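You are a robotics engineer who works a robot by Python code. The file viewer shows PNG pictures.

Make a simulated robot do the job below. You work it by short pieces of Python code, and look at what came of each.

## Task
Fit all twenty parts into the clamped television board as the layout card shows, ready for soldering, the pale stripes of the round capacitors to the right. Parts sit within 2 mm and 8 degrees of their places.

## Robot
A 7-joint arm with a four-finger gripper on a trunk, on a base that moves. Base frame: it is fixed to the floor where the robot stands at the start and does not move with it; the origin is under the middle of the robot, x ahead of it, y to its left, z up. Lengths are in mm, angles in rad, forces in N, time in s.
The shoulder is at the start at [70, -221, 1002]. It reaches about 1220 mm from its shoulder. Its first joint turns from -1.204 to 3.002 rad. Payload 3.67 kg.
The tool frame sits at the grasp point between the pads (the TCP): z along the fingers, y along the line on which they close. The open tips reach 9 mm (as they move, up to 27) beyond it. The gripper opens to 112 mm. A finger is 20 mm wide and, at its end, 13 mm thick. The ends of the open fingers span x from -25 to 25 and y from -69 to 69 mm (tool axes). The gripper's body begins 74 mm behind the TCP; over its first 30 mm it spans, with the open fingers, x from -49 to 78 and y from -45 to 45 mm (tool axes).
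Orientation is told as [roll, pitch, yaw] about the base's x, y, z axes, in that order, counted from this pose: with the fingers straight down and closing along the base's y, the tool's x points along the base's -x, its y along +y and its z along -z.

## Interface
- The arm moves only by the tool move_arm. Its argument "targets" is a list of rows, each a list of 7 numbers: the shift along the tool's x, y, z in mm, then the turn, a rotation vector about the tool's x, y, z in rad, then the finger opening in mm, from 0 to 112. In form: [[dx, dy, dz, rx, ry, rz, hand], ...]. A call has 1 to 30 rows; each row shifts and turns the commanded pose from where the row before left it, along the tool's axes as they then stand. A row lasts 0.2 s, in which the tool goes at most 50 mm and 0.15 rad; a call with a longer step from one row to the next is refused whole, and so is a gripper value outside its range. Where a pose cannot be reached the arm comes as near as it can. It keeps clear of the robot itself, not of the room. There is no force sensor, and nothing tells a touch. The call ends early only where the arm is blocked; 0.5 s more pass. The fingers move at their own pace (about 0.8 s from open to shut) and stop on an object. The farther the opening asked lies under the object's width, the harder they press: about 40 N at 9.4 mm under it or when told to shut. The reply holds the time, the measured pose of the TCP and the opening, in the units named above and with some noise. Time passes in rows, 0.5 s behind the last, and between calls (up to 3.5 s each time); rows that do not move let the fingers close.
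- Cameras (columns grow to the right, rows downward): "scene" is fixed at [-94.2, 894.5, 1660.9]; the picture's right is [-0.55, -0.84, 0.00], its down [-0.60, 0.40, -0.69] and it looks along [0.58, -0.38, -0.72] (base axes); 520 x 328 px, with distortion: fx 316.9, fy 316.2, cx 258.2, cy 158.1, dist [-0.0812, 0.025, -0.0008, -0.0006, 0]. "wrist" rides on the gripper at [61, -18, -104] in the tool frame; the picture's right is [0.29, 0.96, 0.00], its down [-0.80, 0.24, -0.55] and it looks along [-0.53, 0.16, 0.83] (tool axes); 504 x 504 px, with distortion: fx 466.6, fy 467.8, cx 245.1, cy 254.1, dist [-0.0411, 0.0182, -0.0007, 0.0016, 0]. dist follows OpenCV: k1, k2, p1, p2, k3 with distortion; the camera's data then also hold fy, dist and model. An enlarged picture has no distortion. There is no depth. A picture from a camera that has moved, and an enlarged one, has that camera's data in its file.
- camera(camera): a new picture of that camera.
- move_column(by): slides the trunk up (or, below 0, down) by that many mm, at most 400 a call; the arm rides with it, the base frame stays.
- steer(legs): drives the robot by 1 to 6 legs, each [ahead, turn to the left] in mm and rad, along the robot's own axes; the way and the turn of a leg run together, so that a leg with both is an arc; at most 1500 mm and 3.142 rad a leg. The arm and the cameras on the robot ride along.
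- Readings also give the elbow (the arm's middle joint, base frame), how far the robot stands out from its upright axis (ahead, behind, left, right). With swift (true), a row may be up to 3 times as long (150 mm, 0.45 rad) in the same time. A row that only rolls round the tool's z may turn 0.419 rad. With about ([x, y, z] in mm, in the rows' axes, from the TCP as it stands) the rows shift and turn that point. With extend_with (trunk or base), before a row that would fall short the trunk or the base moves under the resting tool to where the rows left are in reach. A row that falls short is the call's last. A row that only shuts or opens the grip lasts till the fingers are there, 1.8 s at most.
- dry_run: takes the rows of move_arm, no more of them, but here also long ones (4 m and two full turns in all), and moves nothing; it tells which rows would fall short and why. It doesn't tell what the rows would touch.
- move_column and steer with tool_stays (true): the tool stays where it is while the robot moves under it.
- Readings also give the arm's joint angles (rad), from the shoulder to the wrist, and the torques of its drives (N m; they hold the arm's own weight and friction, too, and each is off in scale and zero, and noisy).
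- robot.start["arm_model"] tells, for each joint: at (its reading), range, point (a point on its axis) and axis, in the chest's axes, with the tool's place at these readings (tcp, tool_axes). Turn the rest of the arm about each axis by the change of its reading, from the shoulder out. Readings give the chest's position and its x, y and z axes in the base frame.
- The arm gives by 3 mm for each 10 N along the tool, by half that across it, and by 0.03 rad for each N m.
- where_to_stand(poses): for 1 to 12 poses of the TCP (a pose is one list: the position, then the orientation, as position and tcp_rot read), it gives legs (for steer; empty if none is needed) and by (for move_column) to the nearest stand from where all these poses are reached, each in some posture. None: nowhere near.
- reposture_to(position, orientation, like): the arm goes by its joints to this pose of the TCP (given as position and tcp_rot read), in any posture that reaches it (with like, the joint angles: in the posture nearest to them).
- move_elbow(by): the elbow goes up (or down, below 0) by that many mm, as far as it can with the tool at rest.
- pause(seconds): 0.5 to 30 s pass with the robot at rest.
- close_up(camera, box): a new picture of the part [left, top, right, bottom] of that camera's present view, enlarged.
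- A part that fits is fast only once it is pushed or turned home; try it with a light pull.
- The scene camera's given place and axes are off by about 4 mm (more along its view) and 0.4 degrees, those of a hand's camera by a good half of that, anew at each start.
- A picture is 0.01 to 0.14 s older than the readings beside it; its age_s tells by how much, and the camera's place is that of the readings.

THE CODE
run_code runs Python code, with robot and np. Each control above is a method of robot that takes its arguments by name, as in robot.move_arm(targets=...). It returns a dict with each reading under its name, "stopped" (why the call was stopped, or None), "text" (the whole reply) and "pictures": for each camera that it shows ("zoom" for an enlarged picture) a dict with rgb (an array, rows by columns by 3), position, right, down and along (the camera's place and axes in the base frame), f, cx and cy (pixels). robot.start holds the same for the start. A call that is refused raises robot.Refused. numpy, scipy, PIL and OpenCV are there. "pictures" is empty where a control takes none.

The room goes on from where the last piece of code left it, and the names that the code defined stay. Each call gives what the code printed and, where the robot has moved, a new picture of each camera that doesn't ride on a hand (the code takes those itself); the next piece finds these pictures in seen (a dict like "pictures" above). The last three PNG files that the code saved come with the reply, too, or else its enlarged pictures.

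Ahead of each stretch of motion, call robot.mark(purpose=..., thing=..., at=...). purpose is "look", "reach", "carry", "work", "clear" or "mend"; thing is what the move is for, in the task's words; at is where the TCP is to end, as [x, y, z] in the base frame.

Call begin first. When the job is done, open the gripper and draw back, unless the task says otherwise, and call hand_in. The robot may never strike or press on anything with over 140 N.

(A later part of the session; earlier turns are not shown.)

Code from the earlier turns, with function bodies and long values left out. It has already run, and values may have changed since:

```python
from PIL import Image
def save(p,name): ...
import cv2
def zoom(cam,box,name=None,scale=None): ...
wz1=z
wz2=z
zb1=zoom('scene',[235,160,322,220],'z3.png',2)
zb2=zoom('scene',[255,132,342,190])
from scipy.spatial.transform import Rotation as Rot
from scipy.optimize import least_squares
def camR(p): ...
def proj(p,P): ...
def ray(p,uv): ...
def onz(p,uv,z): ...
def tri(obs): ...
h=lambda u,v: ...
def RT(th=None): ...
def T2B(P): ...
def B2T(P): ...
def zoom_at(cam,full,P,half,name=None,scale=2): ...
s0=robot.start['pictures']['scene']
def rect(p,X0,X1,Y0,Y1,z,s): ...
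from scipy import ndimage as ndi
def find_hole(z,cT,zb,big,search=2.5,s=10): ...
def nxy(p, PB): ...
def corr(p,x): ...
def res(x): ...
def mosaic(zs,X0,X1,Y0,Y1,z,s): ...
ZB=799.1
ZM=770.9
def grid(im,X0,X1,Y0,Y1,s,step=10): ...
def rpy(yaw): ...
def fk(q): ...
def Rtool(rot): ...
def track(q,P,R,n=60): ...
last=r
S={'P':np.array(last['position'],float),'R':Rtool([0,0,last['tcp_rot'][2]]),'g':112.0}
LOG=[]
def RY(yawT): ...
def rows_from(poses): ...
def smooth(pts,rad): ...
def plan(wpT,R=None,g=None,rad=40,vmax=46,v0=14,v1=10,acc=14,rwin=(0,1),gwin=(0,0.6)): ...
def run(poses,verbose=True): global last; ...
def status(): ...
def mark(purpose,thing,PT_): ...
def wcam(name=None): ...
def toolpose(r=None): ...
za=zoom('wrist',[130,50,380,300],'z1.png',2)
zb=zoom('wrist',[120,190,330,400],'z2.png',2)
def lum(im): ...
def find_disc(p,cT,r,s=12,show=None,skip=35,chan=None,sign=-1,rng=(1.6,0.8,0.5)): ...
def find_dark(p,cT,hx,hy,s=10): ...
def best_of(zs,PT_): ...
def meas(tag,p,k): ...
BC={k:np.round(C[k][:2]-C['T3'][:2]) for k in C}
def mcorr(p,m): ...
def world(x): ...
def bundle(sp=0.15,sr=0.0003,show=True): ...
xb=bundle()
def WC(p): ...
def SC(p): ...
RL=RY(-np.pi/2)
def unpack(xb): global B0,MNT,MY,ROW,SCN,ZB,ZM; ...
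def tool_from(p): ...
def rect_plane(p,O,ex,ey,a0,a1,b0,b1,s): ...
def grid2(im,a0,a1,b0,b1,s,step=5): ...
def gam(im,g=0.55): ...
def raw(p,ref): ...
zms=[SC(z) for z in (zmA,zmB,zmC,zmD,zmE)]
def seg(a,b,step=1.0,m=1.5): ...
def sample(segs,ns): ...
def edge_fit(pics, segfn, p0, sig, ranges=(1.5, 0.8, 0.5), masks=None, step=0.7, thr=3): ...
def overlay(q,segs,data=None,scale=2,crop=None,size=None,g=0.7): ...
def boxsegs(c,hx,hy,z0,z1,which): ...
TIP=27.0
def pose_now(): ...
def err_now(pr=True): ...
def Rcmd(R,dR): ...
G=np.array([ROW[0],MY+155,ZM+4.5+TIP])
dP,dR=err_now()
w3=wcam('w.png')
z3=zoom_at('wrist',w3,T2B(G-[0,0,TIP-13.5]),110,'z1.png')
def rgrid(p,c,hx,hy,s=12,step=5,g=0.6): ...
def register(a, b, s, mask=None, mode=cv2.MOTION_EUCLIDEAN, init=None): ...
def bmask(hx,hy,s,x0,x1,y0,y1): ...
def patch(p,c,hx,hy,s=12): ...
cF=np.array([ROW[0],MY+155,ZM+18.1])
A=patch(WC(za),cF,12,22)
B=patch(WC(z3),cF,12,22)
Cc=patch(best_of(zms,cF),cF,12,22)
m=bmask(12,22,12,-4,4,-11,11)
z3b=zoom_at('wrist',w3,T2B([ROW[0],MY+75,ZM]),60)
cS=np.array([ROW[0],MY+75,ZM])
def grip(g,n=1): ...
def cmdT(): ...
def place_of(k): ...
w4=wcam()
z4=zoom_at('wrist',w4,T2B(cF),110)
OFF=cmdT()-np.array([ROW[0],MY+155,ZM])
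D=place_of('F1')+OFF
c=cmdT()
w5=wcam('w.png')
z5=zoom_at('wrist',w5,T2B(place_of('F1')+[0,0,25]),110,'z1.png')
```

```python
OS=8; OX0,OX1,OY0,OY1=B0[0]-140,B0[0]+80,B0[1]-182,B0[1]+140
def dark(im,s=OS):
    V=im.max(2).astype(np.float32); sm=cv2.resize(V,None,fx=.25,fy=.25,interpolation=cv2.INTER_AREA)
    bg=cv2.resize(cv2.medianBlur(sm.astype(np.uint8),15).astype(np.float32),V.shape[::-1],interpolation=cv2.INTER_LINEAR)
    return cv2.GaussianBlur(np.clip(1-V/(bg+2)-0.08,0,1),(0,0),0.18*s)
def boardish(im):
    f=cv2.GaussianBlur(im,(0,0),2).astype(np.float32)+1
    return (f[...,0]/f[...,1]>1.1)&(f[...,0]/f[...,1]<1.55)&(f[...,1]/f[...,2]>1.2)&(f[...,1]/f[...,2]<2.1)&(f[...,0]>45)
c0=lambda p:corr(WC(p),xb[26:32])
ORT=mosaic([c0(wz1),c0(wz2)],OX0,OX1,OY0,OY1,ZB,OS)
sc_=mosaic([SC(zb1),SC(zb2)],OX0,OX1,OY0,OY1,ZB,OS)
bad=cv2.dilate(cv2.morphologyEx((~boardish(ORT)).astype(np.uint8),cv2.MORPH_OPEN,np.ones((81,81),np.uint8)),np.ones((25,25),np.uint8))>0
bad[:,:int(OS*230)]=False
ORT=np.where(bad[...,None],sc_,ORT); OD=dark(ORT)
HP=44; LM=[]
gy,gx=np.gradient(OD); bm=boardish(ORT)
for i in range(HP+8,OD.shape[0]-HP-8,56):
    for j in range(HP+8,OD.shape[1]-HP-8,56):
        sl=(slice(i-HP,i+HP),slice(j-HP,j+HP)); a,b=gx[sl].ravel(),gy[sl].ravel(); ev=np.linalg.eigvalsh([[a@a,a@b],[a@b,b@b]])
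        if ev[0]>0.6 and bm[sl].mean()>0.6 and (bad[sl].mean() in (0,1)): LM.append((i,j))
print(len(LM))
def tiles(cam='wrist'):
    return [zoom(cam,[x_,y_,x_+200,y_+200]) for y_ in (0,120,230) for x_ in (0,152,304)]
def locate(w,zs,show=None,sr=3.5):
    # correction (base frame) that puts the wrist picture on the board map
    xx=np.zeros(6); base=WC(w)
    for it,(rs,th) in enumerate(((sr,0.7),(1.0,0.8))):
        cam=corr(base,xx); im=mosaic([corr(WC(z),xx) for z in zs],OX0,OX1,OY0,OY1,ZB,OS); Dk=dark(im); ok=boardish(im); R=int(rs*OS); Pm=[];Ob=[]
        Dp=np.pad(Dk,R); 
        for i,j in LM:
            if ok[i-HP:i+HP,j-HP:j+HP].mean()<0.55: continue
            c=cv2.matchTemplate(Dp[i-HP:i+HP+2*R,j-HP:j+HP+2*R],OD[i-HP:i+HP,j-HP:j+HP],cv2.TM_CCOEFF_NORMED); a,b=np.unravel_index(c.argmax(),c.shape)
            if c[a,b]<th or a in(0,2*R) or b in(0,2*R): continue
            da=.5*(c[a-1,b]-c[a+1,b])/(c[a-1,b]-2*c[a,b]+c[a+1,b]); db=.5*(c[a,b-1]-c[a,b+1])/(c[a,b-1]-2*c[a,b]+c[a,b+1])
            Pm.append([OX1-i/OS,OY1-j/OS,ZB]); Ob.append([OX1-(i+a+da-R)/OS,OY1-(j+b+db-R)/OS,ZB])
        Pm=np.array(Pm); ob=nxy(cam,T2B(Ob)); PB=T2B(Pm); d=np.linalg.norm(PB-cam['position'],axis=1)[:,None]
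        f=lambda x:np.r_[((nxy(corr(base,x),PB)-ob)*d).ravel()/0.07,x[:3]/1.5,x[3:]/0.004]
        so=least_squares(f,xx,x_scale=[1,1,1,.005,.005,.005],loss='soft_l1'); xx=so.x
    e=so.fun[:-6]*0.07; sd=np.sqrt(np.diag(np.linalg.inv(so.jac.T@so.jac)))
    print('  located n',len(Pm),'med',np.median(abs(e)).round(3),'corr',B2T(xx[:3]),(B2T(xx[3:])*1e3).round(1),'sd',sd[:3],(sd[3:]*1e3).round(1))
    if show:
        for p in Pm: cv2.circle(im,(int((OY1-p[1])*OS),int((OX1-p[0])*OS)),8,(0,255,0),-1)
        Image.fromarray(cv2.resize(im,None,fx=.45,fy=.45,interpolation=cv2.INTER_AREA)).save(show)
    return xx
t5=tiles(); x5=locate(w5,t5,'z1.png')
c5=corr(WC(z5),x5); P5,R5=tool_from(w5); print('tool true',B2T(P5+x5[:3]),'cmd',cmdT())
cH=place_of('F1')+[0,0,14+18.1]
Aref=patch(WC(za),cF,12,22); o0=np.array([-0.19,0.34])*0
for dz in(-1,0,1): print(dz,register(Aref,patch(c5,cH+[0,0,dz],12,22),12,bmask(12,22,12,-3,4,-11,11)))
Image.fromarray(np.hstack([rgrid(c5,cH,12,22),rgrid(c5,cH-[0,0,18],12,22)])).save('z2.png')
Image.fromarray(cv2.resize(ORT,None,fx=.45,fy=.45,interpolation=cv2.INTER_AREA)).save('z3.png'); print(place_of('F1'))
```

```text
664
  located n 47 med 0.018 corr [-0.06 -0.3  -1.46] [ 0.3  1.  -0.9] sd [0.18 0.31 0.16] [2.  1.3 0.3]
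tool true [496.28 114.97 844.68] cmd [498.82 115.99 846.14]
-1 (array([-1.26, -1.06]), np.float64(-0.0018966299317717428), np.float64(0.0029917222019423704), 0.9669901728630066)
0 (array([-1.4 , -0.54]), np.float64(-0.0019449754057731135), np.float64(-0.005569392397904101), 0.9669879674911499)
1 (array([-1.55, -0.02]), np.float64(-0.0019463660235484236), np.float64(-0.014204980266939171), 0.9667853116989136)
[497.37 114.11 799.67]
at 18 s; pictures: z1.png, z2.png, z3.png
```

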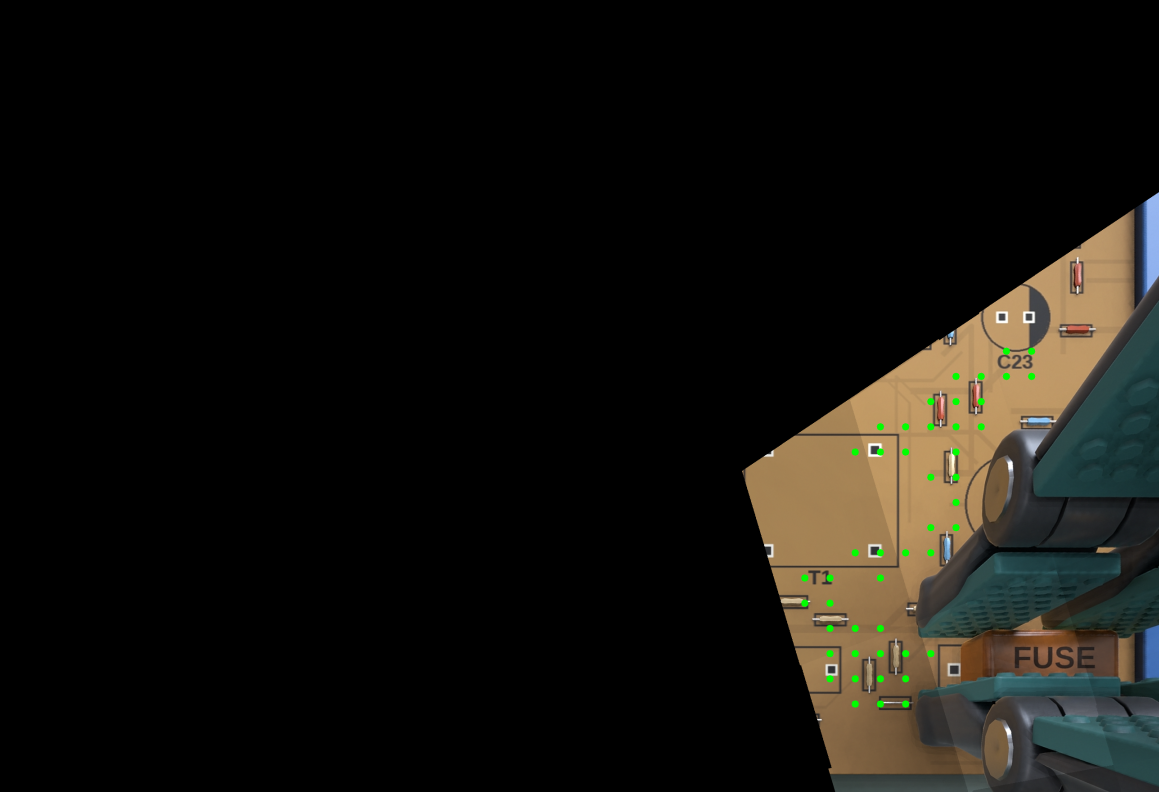

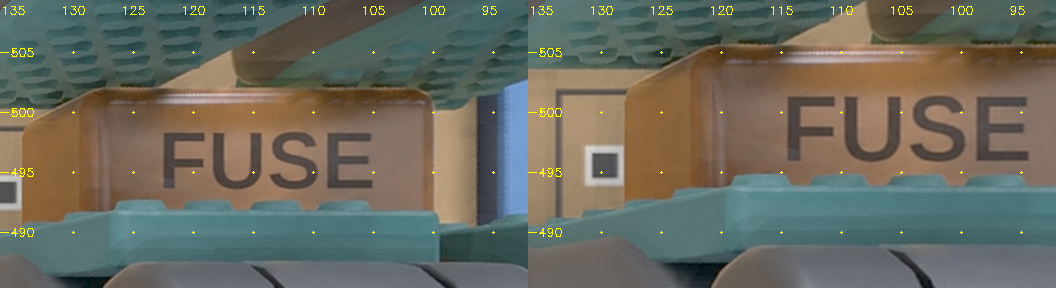

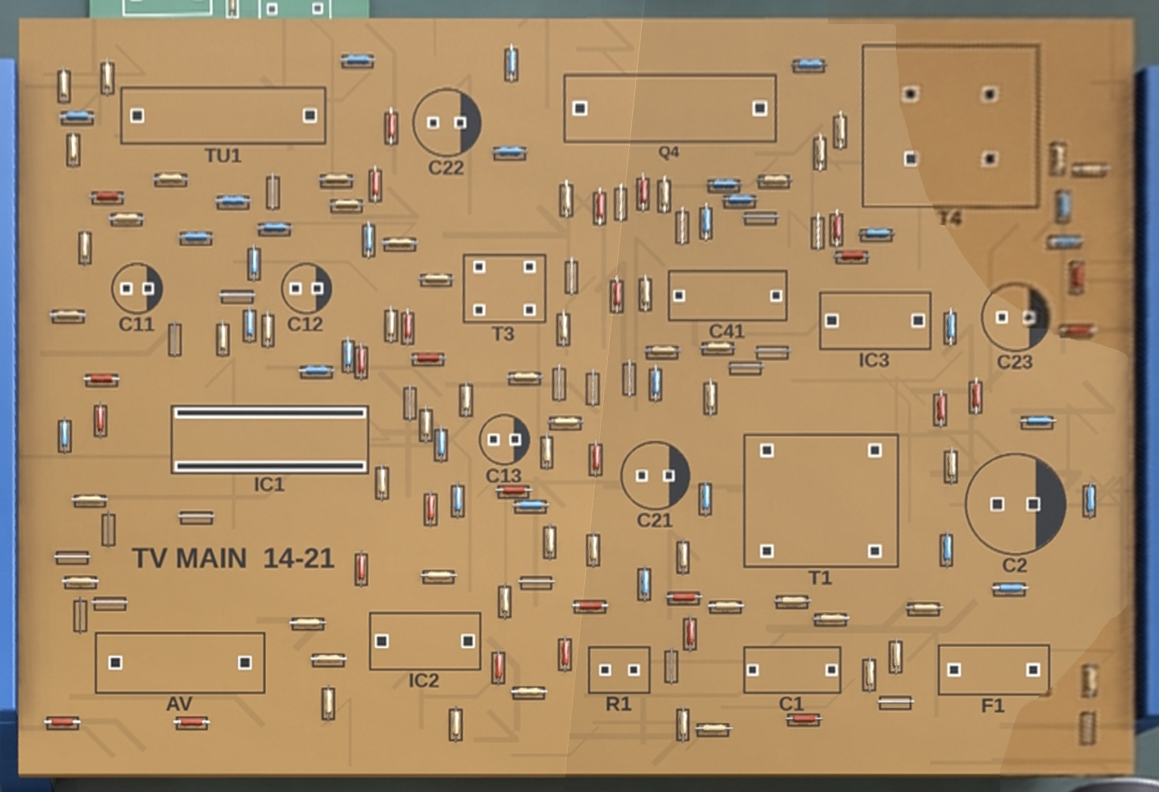

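```python
cN=place_of('F1')+[-1.29,-0.62,13.35]
zs=SC(zoom_at('scene',s0,T2B(cN),14))
sg=boxsegs(cN,6,15,cN[2],cN[2]+18.1,'tl bl vbl tb')+[((cN[0],cN[1]+11,cN[2]),(cN[0],cN[1]+11,cN[2]-8))]+boxsegs(place_of('F1')+[0,11,0],2,2,ZB,ZB,'tf tb tl tr')
Image.fromarray(np.vstack([overlay(zs,sg,None,2,g=0.5),overlay(zs,[],None,2,g=0.5)])).save('z1.png')
```

```text
at 18 s; pictures: z1.png
```

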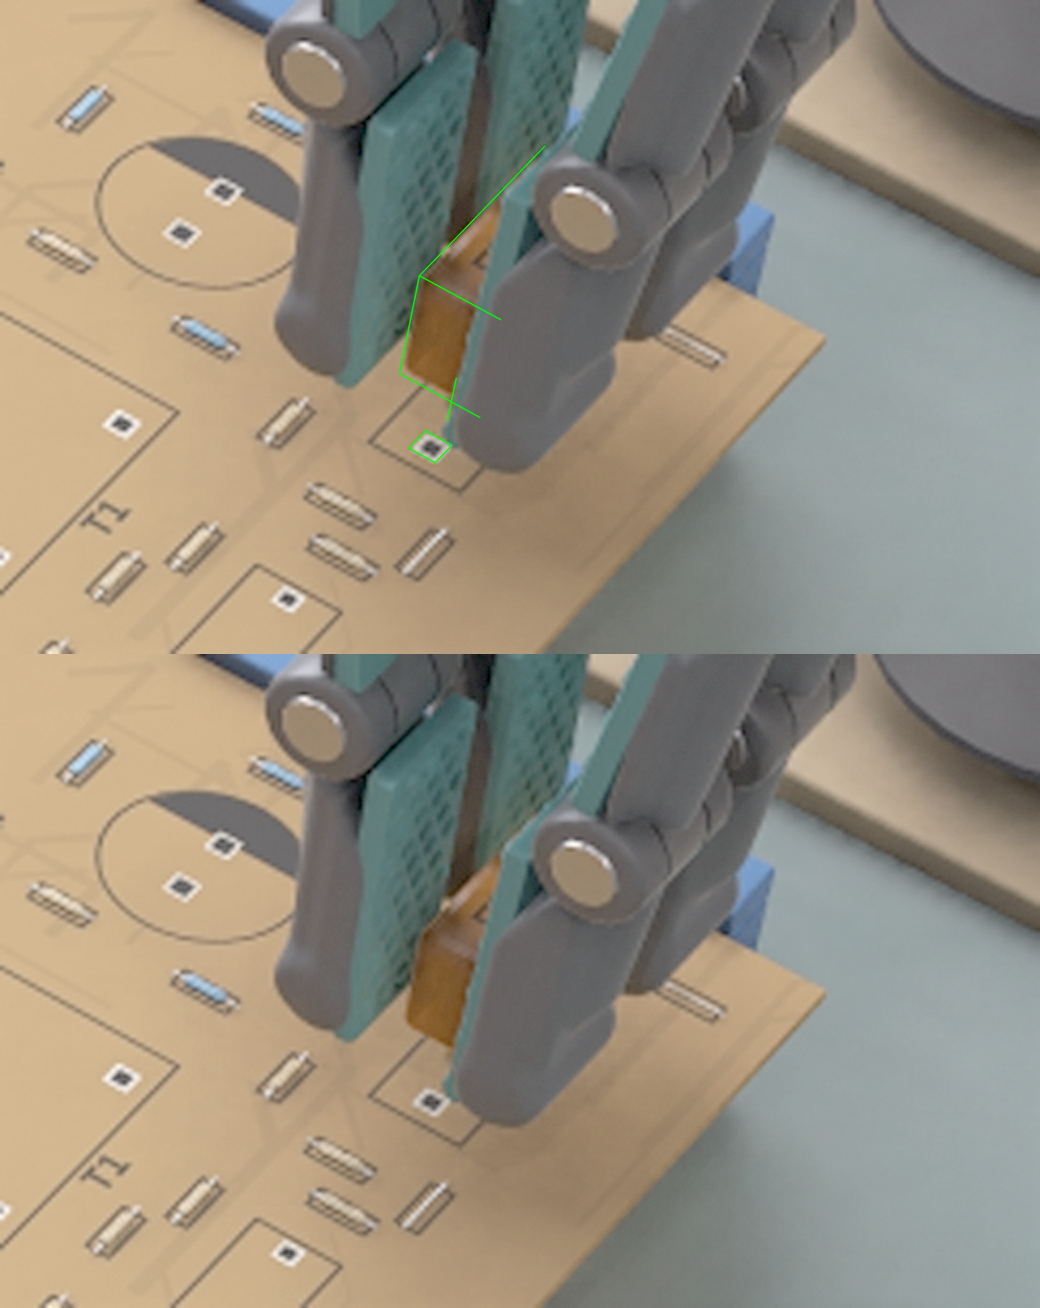

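```python
def nudge(dT,n=2,R=None,g=None,first=1.0):
    P0=S['P'].copy(); d=T2B(dT); R1=S['R'] if R is None else R; g=S['g'] if g is None else g; ps=[]
    for i in range(n):
        t=(i+1)/n; f=min(1,t/first); ps.append((P0+d*[f,f,t],R1,g))
    return run(ps)
def held_text(Aref,hx,hy,mask,top,place,zguess,off=(0,0),name='z1.png'):
    w=wcam(); ts=tiles(); xx=locate(w,ts); c=place+[0,0,zguess+top]
    z=corr(WC(zoom_at('wrist',w,T2B(c),95)),xx)
    for it in range(3):
        d,a,k,q=register(Aref,patch(z,c,hx,hy),12,mask); dist=z['position'][2]-c[2]; cam=B2T(z['position'])
        c=cam+(c+np.r_[d,0]-cam)/(1+k)
    res=c-place-[0,0,top]+np.r_[off,0]; P,R=tool_from(w)
    tl=RT().T@Rot.from_matrix(Rot.from_rotvec(xx[3:]).as_matrix()@R@RL.T).as_rotvec()
    print('  part-place',res,'yaw mrad',round(a*1e3,1),'q',round(q,3),'| tool true-cmd',B2T(P+xx[:3]-S['P']),'tilt',(tl*1e3).round(1))
    if name: Image.fromarray(np.hstack([rgrid(z,c,hx,hy),gam(Aref,.6)])).save(name)
    return res,a
nudge([1.29,0.62,-4.85],2,first=.5)
mF=bmask(12,22,12,-3,4,-11,11)
e,a=held_text(Aref,12,22,mF,18.1,place_of('F1'),8.5,off=(0.02,0.26))
```

```text
t 19.3 cmd [500.11 116.61 841.29] meas-cmd [-1.27  0.58  0.81] rot mrad [ 2.3 -1.8 -3. ] grip 12.9 tq [28.56, -13.59, 14.75, -0.04, 0.21, -0.68, 0.09]
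  located n 45 med 0.017 corr [-0.17  0.29 -1.02] [1.3 1.5 0.8] sd [0.19 0.32 0.17] [2.1 1.4 0.3]
  part-place [0.75 0.26 9.45] yaw mrad -1.8 q 0.969 | tool true-cmd [-1.84 -0.88 -0.43] tilt [ 5.3  0.4 -2.3]
at 19 s; pictures: scene, z1.png
```

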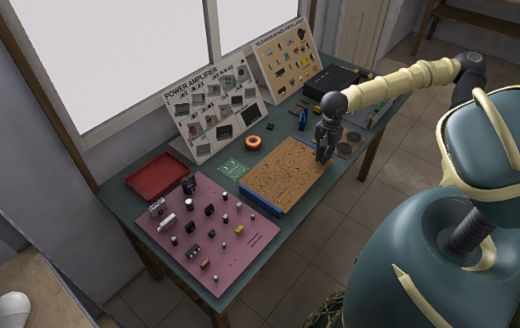

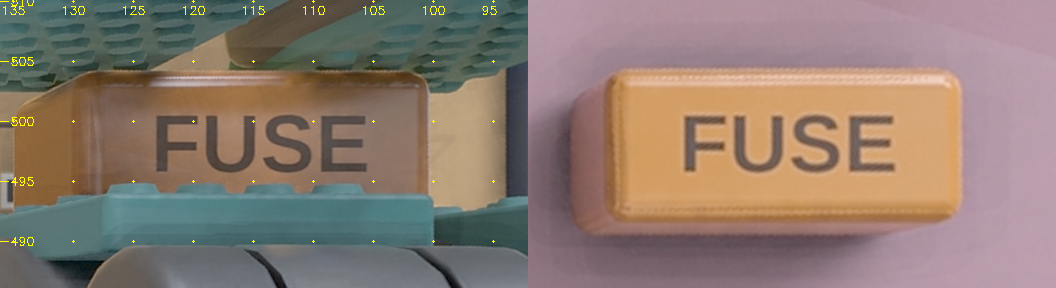

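```python
print(B2T(w5['position']),B2T(t5[0]['position']),B2T(z5['position']))
e,a=held_text(Aref,12,22,mF,18.1,place_of('F1'),9,off=(0.02,0.26))
print(B2T(wcam()['position']))
for L in LOG: print(L[3]['time_s'],L[3]['joint angles'],L[3]['chest position'])
```

```text
[477.93 176.2  950.4 ] [477.93 176.2  950.4 ] [477.93 176.2  950.4 ]
  located n 43 med 0.016 corr [-0.24  0.28 -1.09] [1.3 1.  0.8] sd [0.18 0.32 0.16] [2.1 1.4 0.3]
  part-place [0.75 0.25 9.35] yaw mrad -2.0 q 0.969 | tool true-cmd [-1.91 -0.89 -0.5 ] tilt [ 5.3 -0.2 -2.3]
[480.11 176.49 946.1 ]
12.0 [2.1, 0.082, 1.353, 1.991, 2.009, 1.229, 0.103] [-118.8, 414.6, 1002.7]
13.6 [2.021, 0.038, 1.253, 2.005, 1.885, 1.124, 0.154] [-118.6, 414.8, 1002.7]
14.2 [2.021, 0.04, 1.253, 2.005, 1.885, 1.124, 0.154] [-118.6, 414.7, 1002.7]
17.9 [2.183, 1.134, 1.042, 2.342, 1.777, 1.424, -0.545] [-118.4, 413.3, 1000.3]
19.3 [2.178, 1.129, 1.038, 2.34, 1.77, 1.415, -0.543] [-118.2, 413.3, 1000.3]
at 19 s; pictures: z1.png
```

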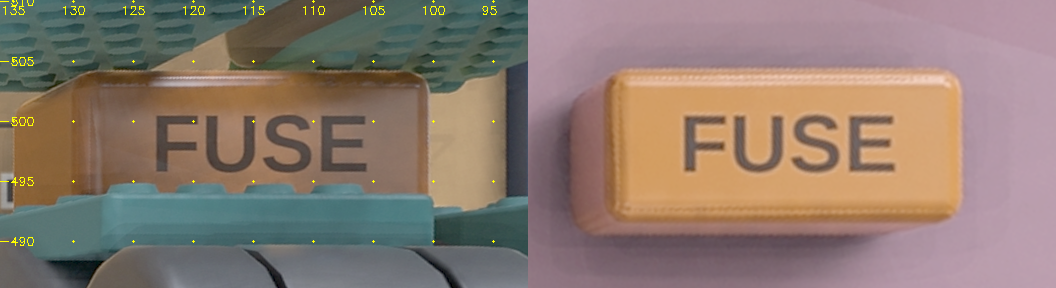

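```python
nudge([-0.7,-0.25,-2.0],2,first=.5)
e,a=held_text(Aref,12,22,mF,18.1,place_of('F1'),7.3,off=(0.02,0.26))
print(B2T(wcam()['position']),last['joint angles'])
```

```text
t 19.8 cmd [499.41 116.36 839.29] meas-cmd [-0.83 -1.07  0.91] rot mrad [ 2.3 -1.8 -3. ] grip 12.9 tq [28.21, -13.72, 14.45, 0.36, 0.07, -0.78, 0.11]
  located n 45 med 0.016 corr [ 0.76  0.1  -0.61] [1.6 2.1 1.3] sd [0.18 0.31 0.17] [2.1 1.4 0.3]
  part-place [-0.71 -0.26  8.11] yaw mrad -2.0 q 0.968 | tool true-cmd [-2.59 -1.18  0.29] tilt [ 5.8 -0.6 -2.2]
[477.59 176.1  944.4 ] [2.178, 1.133, 1.037, 2.344, 1.766, 1.415, -0.543]
at 20 s; pictures: scene, z1.png
```

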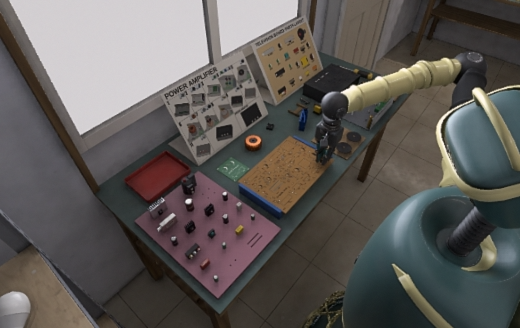

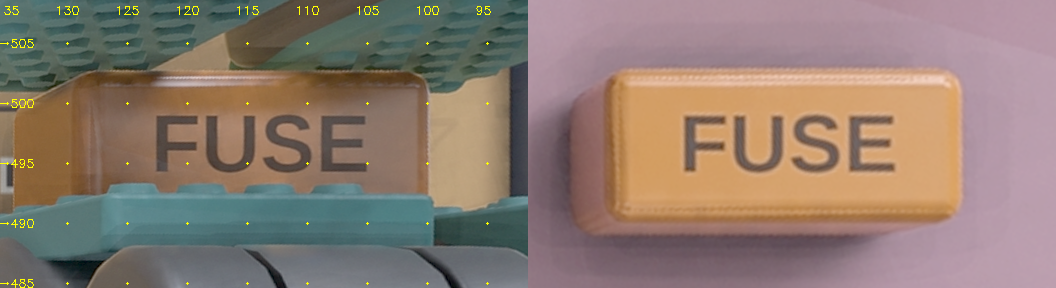

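```python
e,a=held_text(Aref,12,22,mF,18.1,place_of('F1'),7.3,off=(0.02,0.26))
p=wcam(); print(B2T(p['position']),p['age_s']); print(last['text'])
```

```text
located n 45 med 0.016 corr [ 0.77  0.1  -0.6 ] [1.5 2.1 1.3] sd [0.18 0.31 0.17] [2.1 1.4 0.3]
  part-place [-0.71 -0.26  8.11] yaw mrad -2.0 q 0.967 | tool true-cmd [-2.58 -1.17  0.29] tilt [ 5.8 -0.6 -2.2]
[477.59 176.1  944.4 ] 0.036
time_s: 19.8
position: [444.3, 253.9, 840.2]
tcp_rot: [0.002, 0.006, -1.28]
grip_width: 12.9
joint angles: [2.178, 1.133, 1.037, 2.344, 1.766, 1.415, -0.543]
joint torques: [28.21, -13.72, 14.45, 0.36, 0.07, -0.78, 0.11]
elbow: [288.9, -199.0, 1125.7]
joints allow a turn about the tool's z of: [3.491, -2.443]
trunk travel left (down, up): [-450.0, 390.0]
robot x, y, heading: [-116.9, 417.3, 0.191]
stands out: [578.0, 280.0, 300.0, 767.0]
chest position: [-118.3, 413.1, 1000.2]
chest axes: [[0.982, 0.1886, -0.0001], [-0.1886, 0.982, 0.0007], [0.0002, -0.0006, 1.0]]
at 20 s; pictures: z1.png
```

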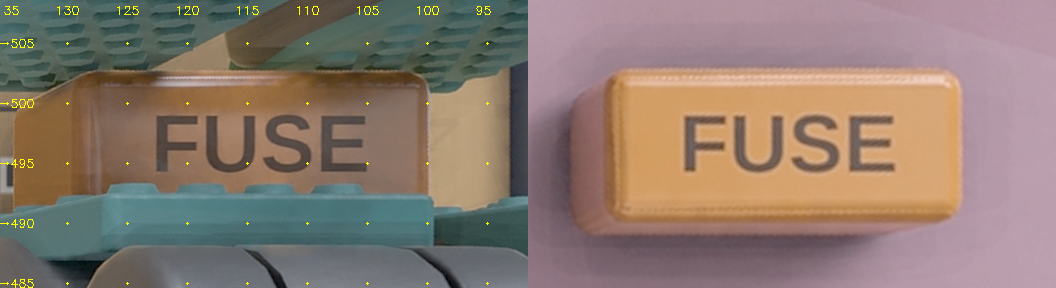

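```python
def wait(s=0.5):
    global last
    last=robot.pause(seconds=s); status()
wait(0.5)
e,a=held_text(Aref,12,22,mF,18.1,place_of('F1'),7.3,off=(0.02,0.26),name=None)
p=wcam(); print(B2T(p['position']),p['age_s'],last['joint angles'])
```

```text
t 20.3 cmd [499.41 116.36 839.29] meas-cmd [-0.51 -1.38  0.51] rot mrad [ 2.3 -1.8 -3. ] grip 12.9 tq [28.04, -13.61, 14.29, -0.23, 0.11, -0.72, 0.08]
  located n 47 med 0.018 corr [ 0.9   0.18 -0.72] [1.2 2.  1.2] sd [0.17 0.3  0.16] [2.  1.3 0.3]
  part-place [-0.44 -0.57  7.73] yaw mrad -2.2 q 0.967 | tool true-cmd [-2.31 -1.46 -0.14] tilt [ 5.6 -0.1 -2.3]
[477.79 175.72 944.1 ] 0.013 [2.178, 1.133, 1.035, 2.342, 1.766, 1.415, -0.543]
at 20 s; pictures: scene, 243_zoom.png, 244_zoom.png, 245_zoom.png
```

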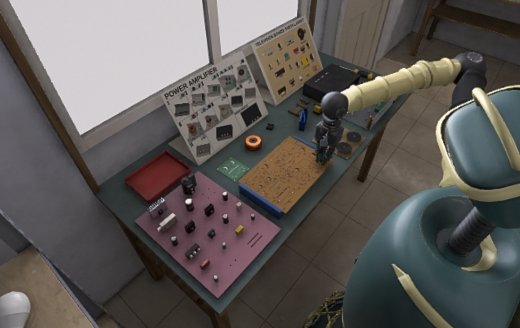

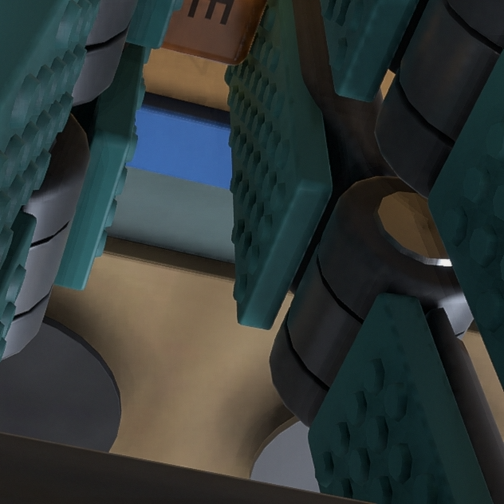

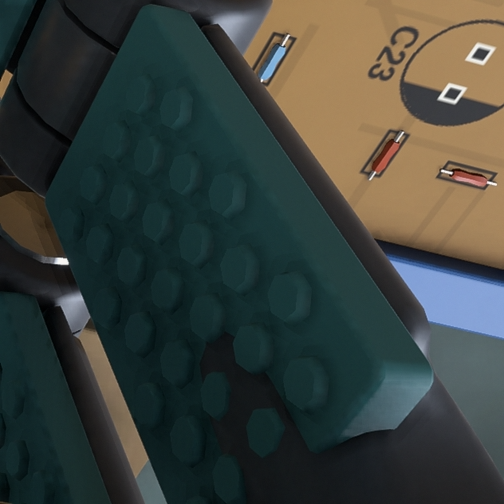

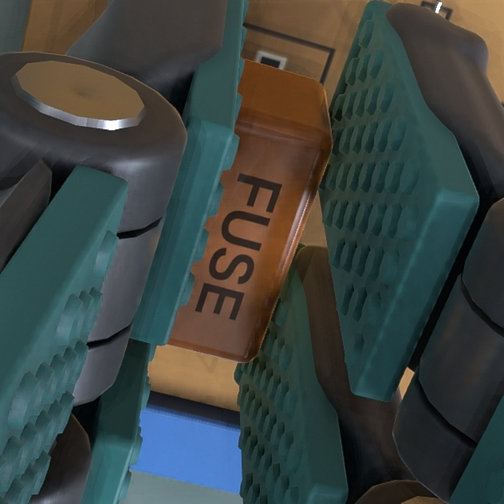

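```python
def nudge(dT,n=2,R=None,g=None,first=1.0,hold=2):
    P0=S['P'].copy(); d=T2B(dT); R1=S['R'] if R is None else R; g=S['g'] if g is None else g; ps=[]
    for i in range(n):
        t=(i+1)/n; f=min(1,t/first); ps.append((P0+d*[f,f,t],R1,g))
    return run(ps+[ps[-1]]*hold)
nudge([0.3,0.4,-4.2],4,first=.25)
e,a=held_text(Aref,12,22,mF,18.1,place_of('F1'),3.5,off=(0.02,0.26))
```

```text
t 21.6 cmd [499.71 116.76 835.09] meas-cmd [-1.32 -0.37  2.31] rot mrad [ 3.3  0.2 -4. ] grip 12.9 tq [26.58, -13.15, 12.99, 0.13, -0.02, -0.58, 0.11]
  located n 43 med 0.017 corr [-0.37 -0.6  -1.1 ] [ 0.7  0.  -0.4] sd [0.18 0.3  0.16] [2.1 1.4 0.3]
  part-place [-0.13  0.1   4.48] yaw mrad -1.9 q 0.97 | tool true-cmd [-2.44 -1.08  0.84] tilt [ 6.8 -0.8 -1.8]
at 22 s; pictures: scene, z1.png
```

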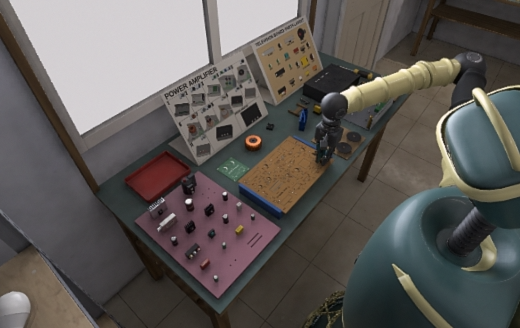

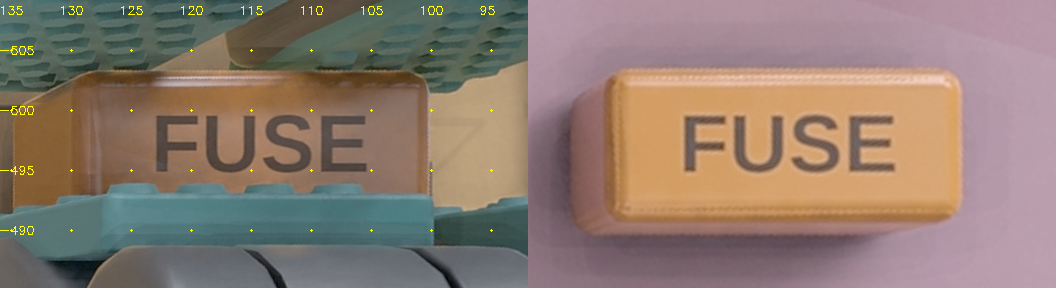

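```python
nudge([0,0,-3],3)
e,a=held_text(Aref,12,22,mF,18.1,place_of('F1'),2.5,off=(0.02,0.26))
```

```text
t 22.7 cmd [499.71 116.76 832.09] meas-cmd [-0.49 -0.73  3.31] rot mrad [-5.7  1.2 -3. ] grip 12.9 tq [25.65, -14.09, 12.97, 0.99, 0.37, -1.63, 0.06]
  located n 45 med 0.017 corr [-0.22  0.67  0.04] [ 1.2  2.5 -0.7] sd [0.18 0.29 0.17] [2.  1.4 0.3]
  part-place [-0.16  0.64  3.35] yaw mrad -1.5 q 0.971 | tool true-cmd [-2.12 -0.65  2.47] tilt [ 1.4  0.2 -2.4]
at 23 s; pictures: scene, z1.png
```

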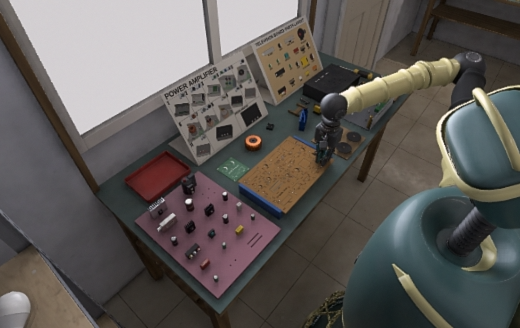

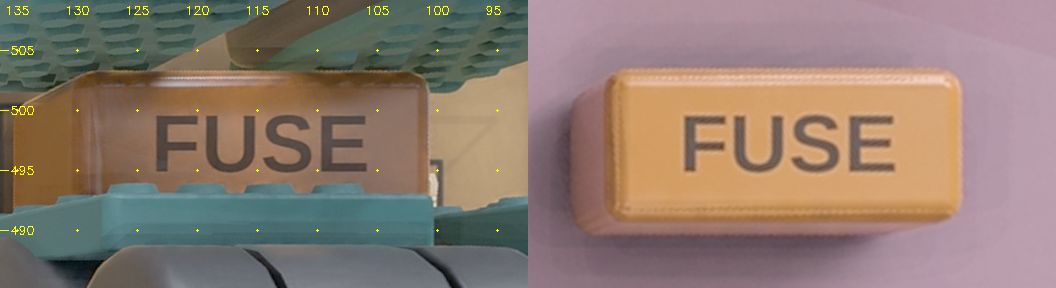

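```python
nudge([0,0,-3],3)
e,a=held_text(Aref,12,22,mF,18.1,place_of('F1'),2.5,off=(0.02,0.26))
zs=SC(zoom_at('scene',s0,T2B(place_of('F1')+[0,0,8]),14)); cN=place_of('F1')+e
Image.fromarray(overlay(zs,boxsegs(cN,6,15,cN[2],cN[2]+18.1,'tl bl'),None,2,g=0.5)).save('z2.png')
```

```text
t 23.8 cmd [499.71 116.76 829.09] meas-cmd [-1.04  0.59  3.11] rot mrad [ 1.3  0.2 -6. ] grip 12.9 tq [24.28, -12.81, 11.21, 0.93, 0.1, -0.76, 0.09]
  located n 43 med 0.019 corr [ 0.13 -0.14  0.77] [ 3.6  2.  -0. ] sd [0.19 0.33 0.17] [2.3 1.5 0.3]
  part-place [-0.15  0.35  0.1 ] yaw mrad -1.9 q 0.972 | tool true-cmd [-2.24 -1.19  2.52] tilt [ 5.2 -0.4 -2. ]
at 24 s; pictures: scene, z1.png, z2.png
```

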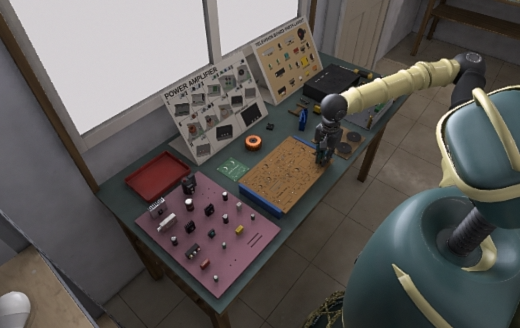

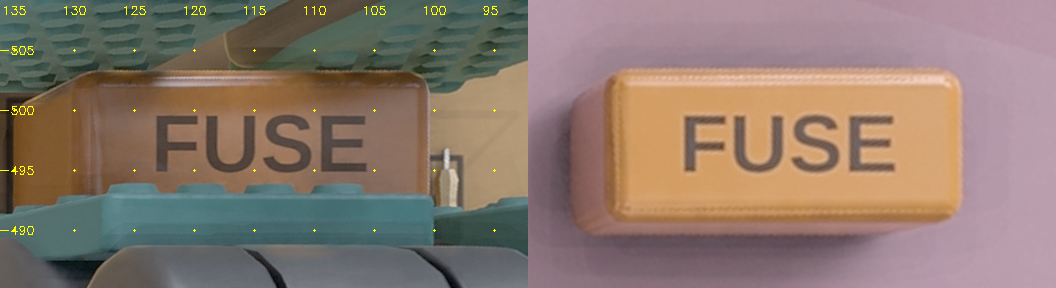

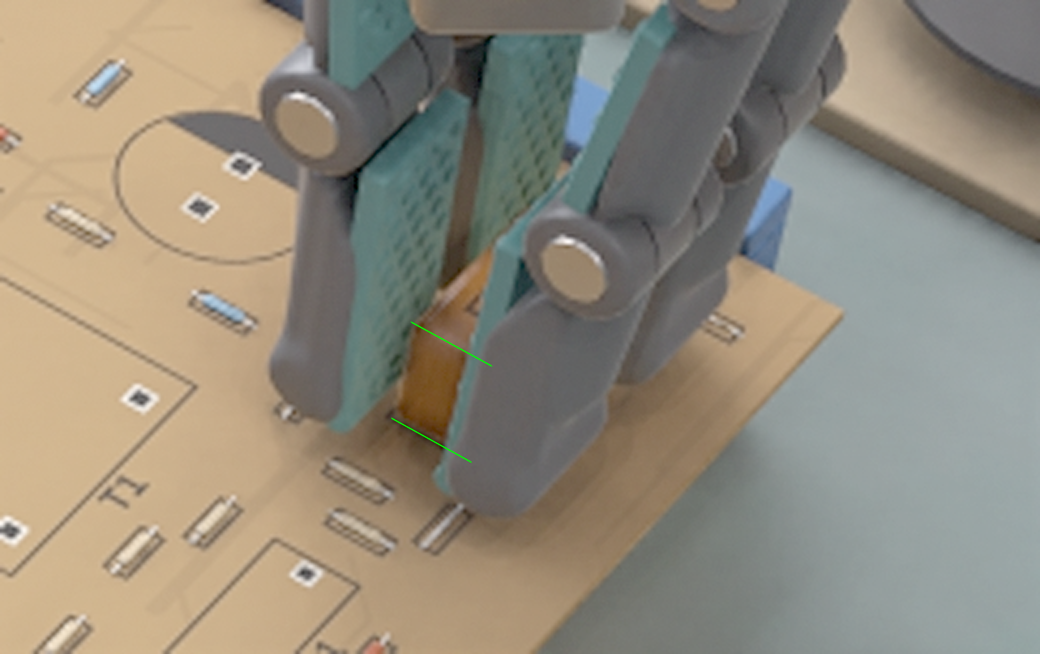

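```python
PARTS={
'fuse':dict(m=(ROW[0],155),k='F1',w=12,ly=30,h=18.1,tip=4.5,dy=0),
'5W':dict(m=(ROW[2],0),k='R1',w=12,ly=16,h=29.8,tip=14,dy=15.4),
'275V':dict(m=(ROW[1],65),k='C1',w=12,ly=26,h=21,tip=6.5,dy=0),
'1600V':dict(m=(ROW[1],215),k='C41',w=12,ly=32,h=21,tip=6,dy=0),
'25Va':dict(m=(ROW[1],0),k='C11',w=12.5,ly=12.5,h=21.13,tip=6.5,dy=15.4,r=4.96),
'25Vb':dict(m=(ROW[1],135),k='C12',w=12.5,ly=12.5,h=21.13,tip=6.5,dy=15.4,r=4.96),
'25Vc':dict(m=(ROW[0],225),k='C13',w=12.5,ly=12.5,h=21.13,tip=6.5,dy=15.4,r=4.96),
'driver':dict(m=(ROW[2],130),k='T3',w=18,ly=22,h=24.1,tip=10,dy=0),
'160Va':dict(m=(ROW[2],65),k='C21',w=17,ly=17,h=32.2,tip=15,dy=15.4,r=6.75),
'160Vb':dict(m=(ROW[3],0),k='C22',w=17,ly=17,h=32.2,tip=15,dy=15.4,r=6.75),
'160Vc':dict(m=(ROW[3],225),k='C23',w=17,ly=17,h=32.2,tip=15,dy=15.4,r=6.75),
'jacks':dict(m=(ROW[2],210),k='AV',w=30,ly=46,h=21.5,tip=6,dy=0),
'sinkB':dict(m=(ROW[3],75),k='IC2',w=14.6,ly=30,h=35.7,tip=25.5,dy=0),
'sinkA':dict(m=(ROW[3],160),k='IC3',w=14.6,ly=30,h=35.7,tip=25.5,dy=0),
'tuner':dict(m=(ROW[4],195),k='TU1',w=14.6,ly=56,h=38.2,tip=21,dy=0),
'400V':dict(m=(ROW[4],105),k='C2',w=26,ly=26,h=42.3,tip=24,dy=0,r=10.1),
'wide':dict(m=(ROW[4]+66.2,185),k='Q4',w=18,ly=58,h=51,tip=33,dy=0),
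'flyback':dict(m=(ROW[4]+66.2,55),k='T4',w=46,ly=50,h=68,tip=35,dy=0),
'chip':dict(m=(786,-201-MY),k='IC1',w=16,ly=52,h=6,tip=2,dy=0),
'transformer':dict(m=(698,-178-MY),k='T1',w=36,ly=42,h=44,tip=20,dy=0)}
BC['IC1']=np.array([-42.,66.])
WHERE={k:'mat' for k in PARTS}
def mat_of(k): m=PARTS[k]['m']; return np.array([m[0],MY+m[1],ZM])
def spot(k): return mat_of(k) if WHERE[k]=='mat' else place_of(PARTS[k]['k'])
def top_along(a,b,skip=(),rx=30,ry=45):
    z=ZB+3; t=np.linspace(0,1,60)[:,None]; L=np.array(a[:2])+t*(np.array(b[:2])-np.array(a[:2]))
    for k,p in PARTS.items():
        if k in skip: continue
        s=spot(k)
        if ((abs(L[:,0]-s[0])<p['w']/2+rx)&(abs(L[:,1]-s[1])<p['ly']/2+ry)).any(): z=max(z,s[2]+p['h'])
    return z
def hold(ps,n=2): return ps+[ps[-1]]*n
def release_rows(g,unload):
    P=S['P']+[0,0,unload]; return [(S['P']+[0,0,unload/2],S['R'],S['g']),(P,S['R'],S['g']),(P,S['R'],g)]
EM=np.array([-1.45,-0.3,-0.7]); EB=np.array([-2.3,-1.1,-0.3])     # true - commanded, at mat and board
RC=Rcmd(RL,np.array([0.0,0,-0.002]))
def to_grasp(k,name,g=None,above=0,R=None):
    p=PARTS[k]; G=mat_of(k)+[0,-p['dy'],p['tip']+TIP]; c=cmdT(); g=p['w']+9 if g is None else g
    z=max(top_along(c,G),G[2]-TIP+above)+TIP+16; D=G-EM+[0,0,above]
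    mark('reach',name,G)
    run(hold(plan([[c[0],c[1],z],[D[0],D[1],z],D],RC if R is None else R,g,rad=16,v0=10,v1=6,acc=15,rwin=(.2,.75),gwin=(.3,.6)),1))
    return G
nudge([0,0,-1.3],1,hold=1)
e,a=held_text(Aref,12,22,mF,18.1,place_of('F1'),0,off=(0.02,0.26),name=None)
e,a=held_text(patch(best_of(zms,cF),cF,12,22),12,22,mF,18.1,place_of('F1'),0,name=None)
mark('clear','fuse',cmdT()+[0,0,40]); run(release_rows(21,3.6)); WHERE['fuse']='board'
G=to_grasp('5W','5W resistor')
w=wcam('w.png'); zg=zoom_at('wrist',w,T2B(mat_of('5W')+[0,0,25]),95,'z1.png')
zs=SC(zoom_at('scene',s0,T2B(place_of('F1')+[0,0,8]),14)); cN=place_of('F1')
Image.fromarray(overlay(zs,boxsegs(cN,5.78,14.37,cN[2],cN[2]+18.1,'tf tb tl tr bf bl vfr vbl'),None,2,g=0.7)).save('z2.png')
```

```text
t 24.3 cmd [499.71 116.76 827.79] meas-cmd [-1.13  0.61  4.41] rot mrad [-0.7 -1.8 -6. ] grip 12.9 tq [24.15, -13.69, 11.14, 2.53, 0.78, -0.8, 0.08]
  located n 43 med 0.02 corr [ 0.16 -0.13  0.78] [ 3.6  2.  -0.1] sd [0.19 0.33 0.17] [2.3 1.5 0.3]
  part-place [-0.19  0.36  0.1 ] yaw mrad -2.1 q 0.971 | tool true-cmd [-2.32 -1.16  3.82] tilt [ 4.5 -2.4 -2.4]
  located n 43 med 0.02 corr [ 0.17 -0.13  0.79] [ 3.6  2.1 -0.1] sd [0.19 0.33 0.17] [2.3 1.5 0.3]
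  part-place [-0.41  0.45  0.13] yaw mrad -1.5 q 0.915 | tool true-cmd [-2.31 -1.16  3.82] tilt [ 4.5 -2.4 -2.4]
t 25.2 cmd [499.71 116.76 831.39] meas-cmd [-3.13 -0.14  0.41] rot mrad [ 1.3  2.2 -6. ] grip 21.7 tq [28.34, -13.62, 14.62, 0.1, 0.05, -0.77, 0.12]
t 28.3 cmd [610.17 439.89 812.99] meas-cmd [-3.38  1.44 -1.49] rot mrad [ 6.   1.  -3.1] grip 21.4 tq [44.03, 1.38, 16.2, -1.03, 0.1, -0.82, 0.1]
at 28 s; pictures: scene, w.png, z1.png, z2.png
```

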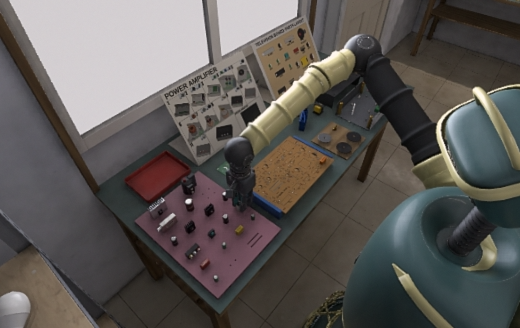

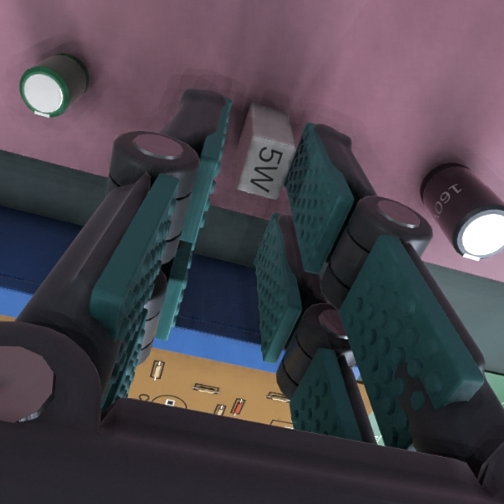

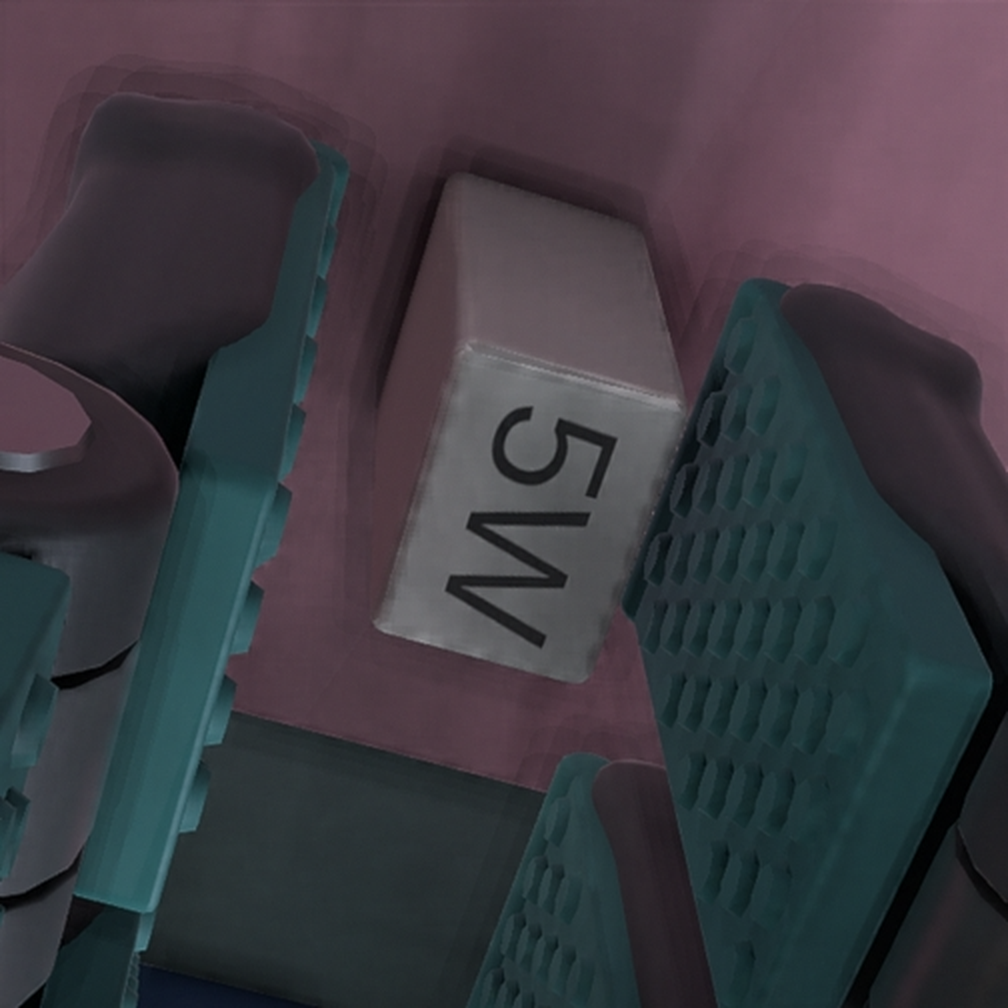

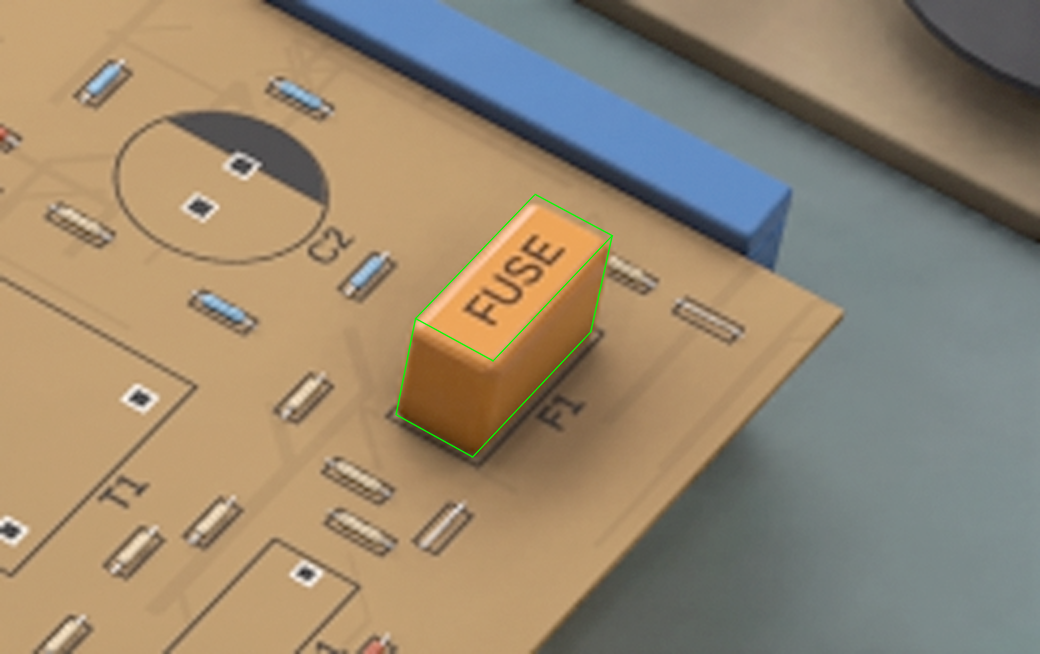

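```python
TXT={'fuse':(12,22,(-3,4,-11,11)),'5W':(11,13,(-4.2,4.4,-7,7)),'275V':(11,19,(-3,4.2,-11,11)),'1600V':(11,21,(-3,4,-13.5,13.5))}
def template(k):
    hx,hy,mb=TXT[k]; c=mat_of(k)+[0,0,PARTS[k]['h']]; return patch(best_of(zms,c),c,hx,hy)
def part_in(z,k,guess,name='z1.png'):
    p=PARTS[k]; top=p['h']; c=np.array(guess,float)+[0,0,top]; cam=B2T(z['position'])
    hx,hy,mb=TXT[k]; A=template(k); mask=bmask(hx,hy,12,*mb)
    for it in range(3):
        d,a,s,q=register(A,cv2.GaussianBlur(patch(z,c,hx,hy),(0,0),3.0),12,mask); c=cam+(c+np.r_[d,0]-cam)/(1+s)
    if name: Image.fromarray(np.hstack([rgrid(z,c,hx,hy),gam(A,.6)])).save(name)
    return c-[0,0,top],a,q
def at_grasp(k,fn=None):
    w=wcam(); z=WC(zoom_at('wrist',w,T2B(mat_of(k)+[0,0,PARTS[k]['h']]),95)); c,a,q=(fn or part_in)(z,k,mat_of(k)); P,R=tool_from(w)
    tru=B2T(P)+mat_of(k)-c; G=mat_of(k)+[0,-PARTS[k]['dy'],PARTS[k]['tip']+TIP]
    print('  tool-goal',tru-G,'true-cmd',tru-cmdT(),'stated err',c-mat_of(k),'yaw',round(a*1e3,1),'q',round(q,3)); return tru-G
eg=at_grasp('5W')
```

```text
tool-goal [-1.29  0.07 -2.79] true-cmd [-2.74 -0.23 -3.49] stated err [0.87 0.73 1.64] yaw 4.5 q 0.943
at 28 s; pictures: z1.png
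```

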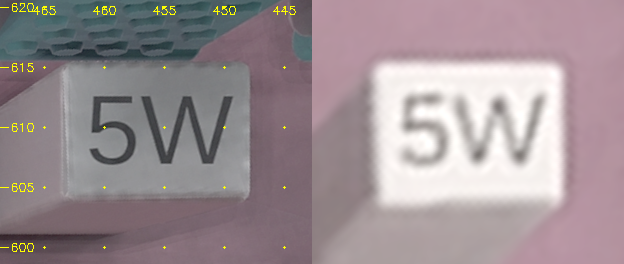

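```python
w=wcam(); Pw=[];Ob=[]
for k in('25Va','160Vb'):
    c=mat_of(k)+[0,0,PARTS[k]['h']]; z=WC(zoom_at('wrist',w,T2B(c),50)); q,r_,e=find_disc(z,c,PARTS[k]['r']); print(k,q-c,r_,e); Pw.append(T2B(c)); Ob.append(nxy(z,T2B(q))[0])
Pw=np.array(Pw);Ob=np.array(Ob)
so=least_squares(lambda x:np.r_[(nxy(corr(WC(w),x),Pw)-Ob).ravel()*130/0.08,x[:3]/1.5,x[3:]/0.002],np.zeros(6),x_scale=[1,1,1,.002,.002,.002]); xx=so.x
P,R=tool_from(w); print(B2T(xx[:3]),B2T(xx[3:])*1e3,'true-cmd',B2T(P+xx[:3])-cmdT(),'tool-goal',B2T(P+xx[:3])-G)
z=corr(WC(zg),xx); print(part_in(z,'5W',mat_of('5W'))[0]-mat_of('5W'))
m5=mat_of('5W')
fn=lambda p,i:boxsegs((m5[0]+p[0],m5[1]+p[1]),p[2],p[3],ZM,ZM+p[4],'tf tb tl tr bl vbl')
p,d,e=edge_fit([z],fn,[0,0,5.8,7.9,29.8],[.1,.1,1,1,1]); print(p,e)
Image.fromarray(overlay(z,fn(p,0),d[0],2,60,700)).save('z2.png')
```

```text
25Va [ 0.97 -0.03  0.  ] 4.929969576697857 0.0023693561262838614
160Vb [ 1.98 -0.08  0.  ] 6.619411501082002 0.0391057128140595
[-1.21 -0.3  -0.9 ] [ 0.    0.41 -0.01] true-cmd [-3.08  0.2  -2.76] tool-goal [-1.63  0.5  -2.06]
[-0.39  0.42  0.71]
[-0.13  0.06  5.75  7.66 30.06] (0.029417256778351296, 134)
at 28 s; pictures: z1.png, z2.png
```

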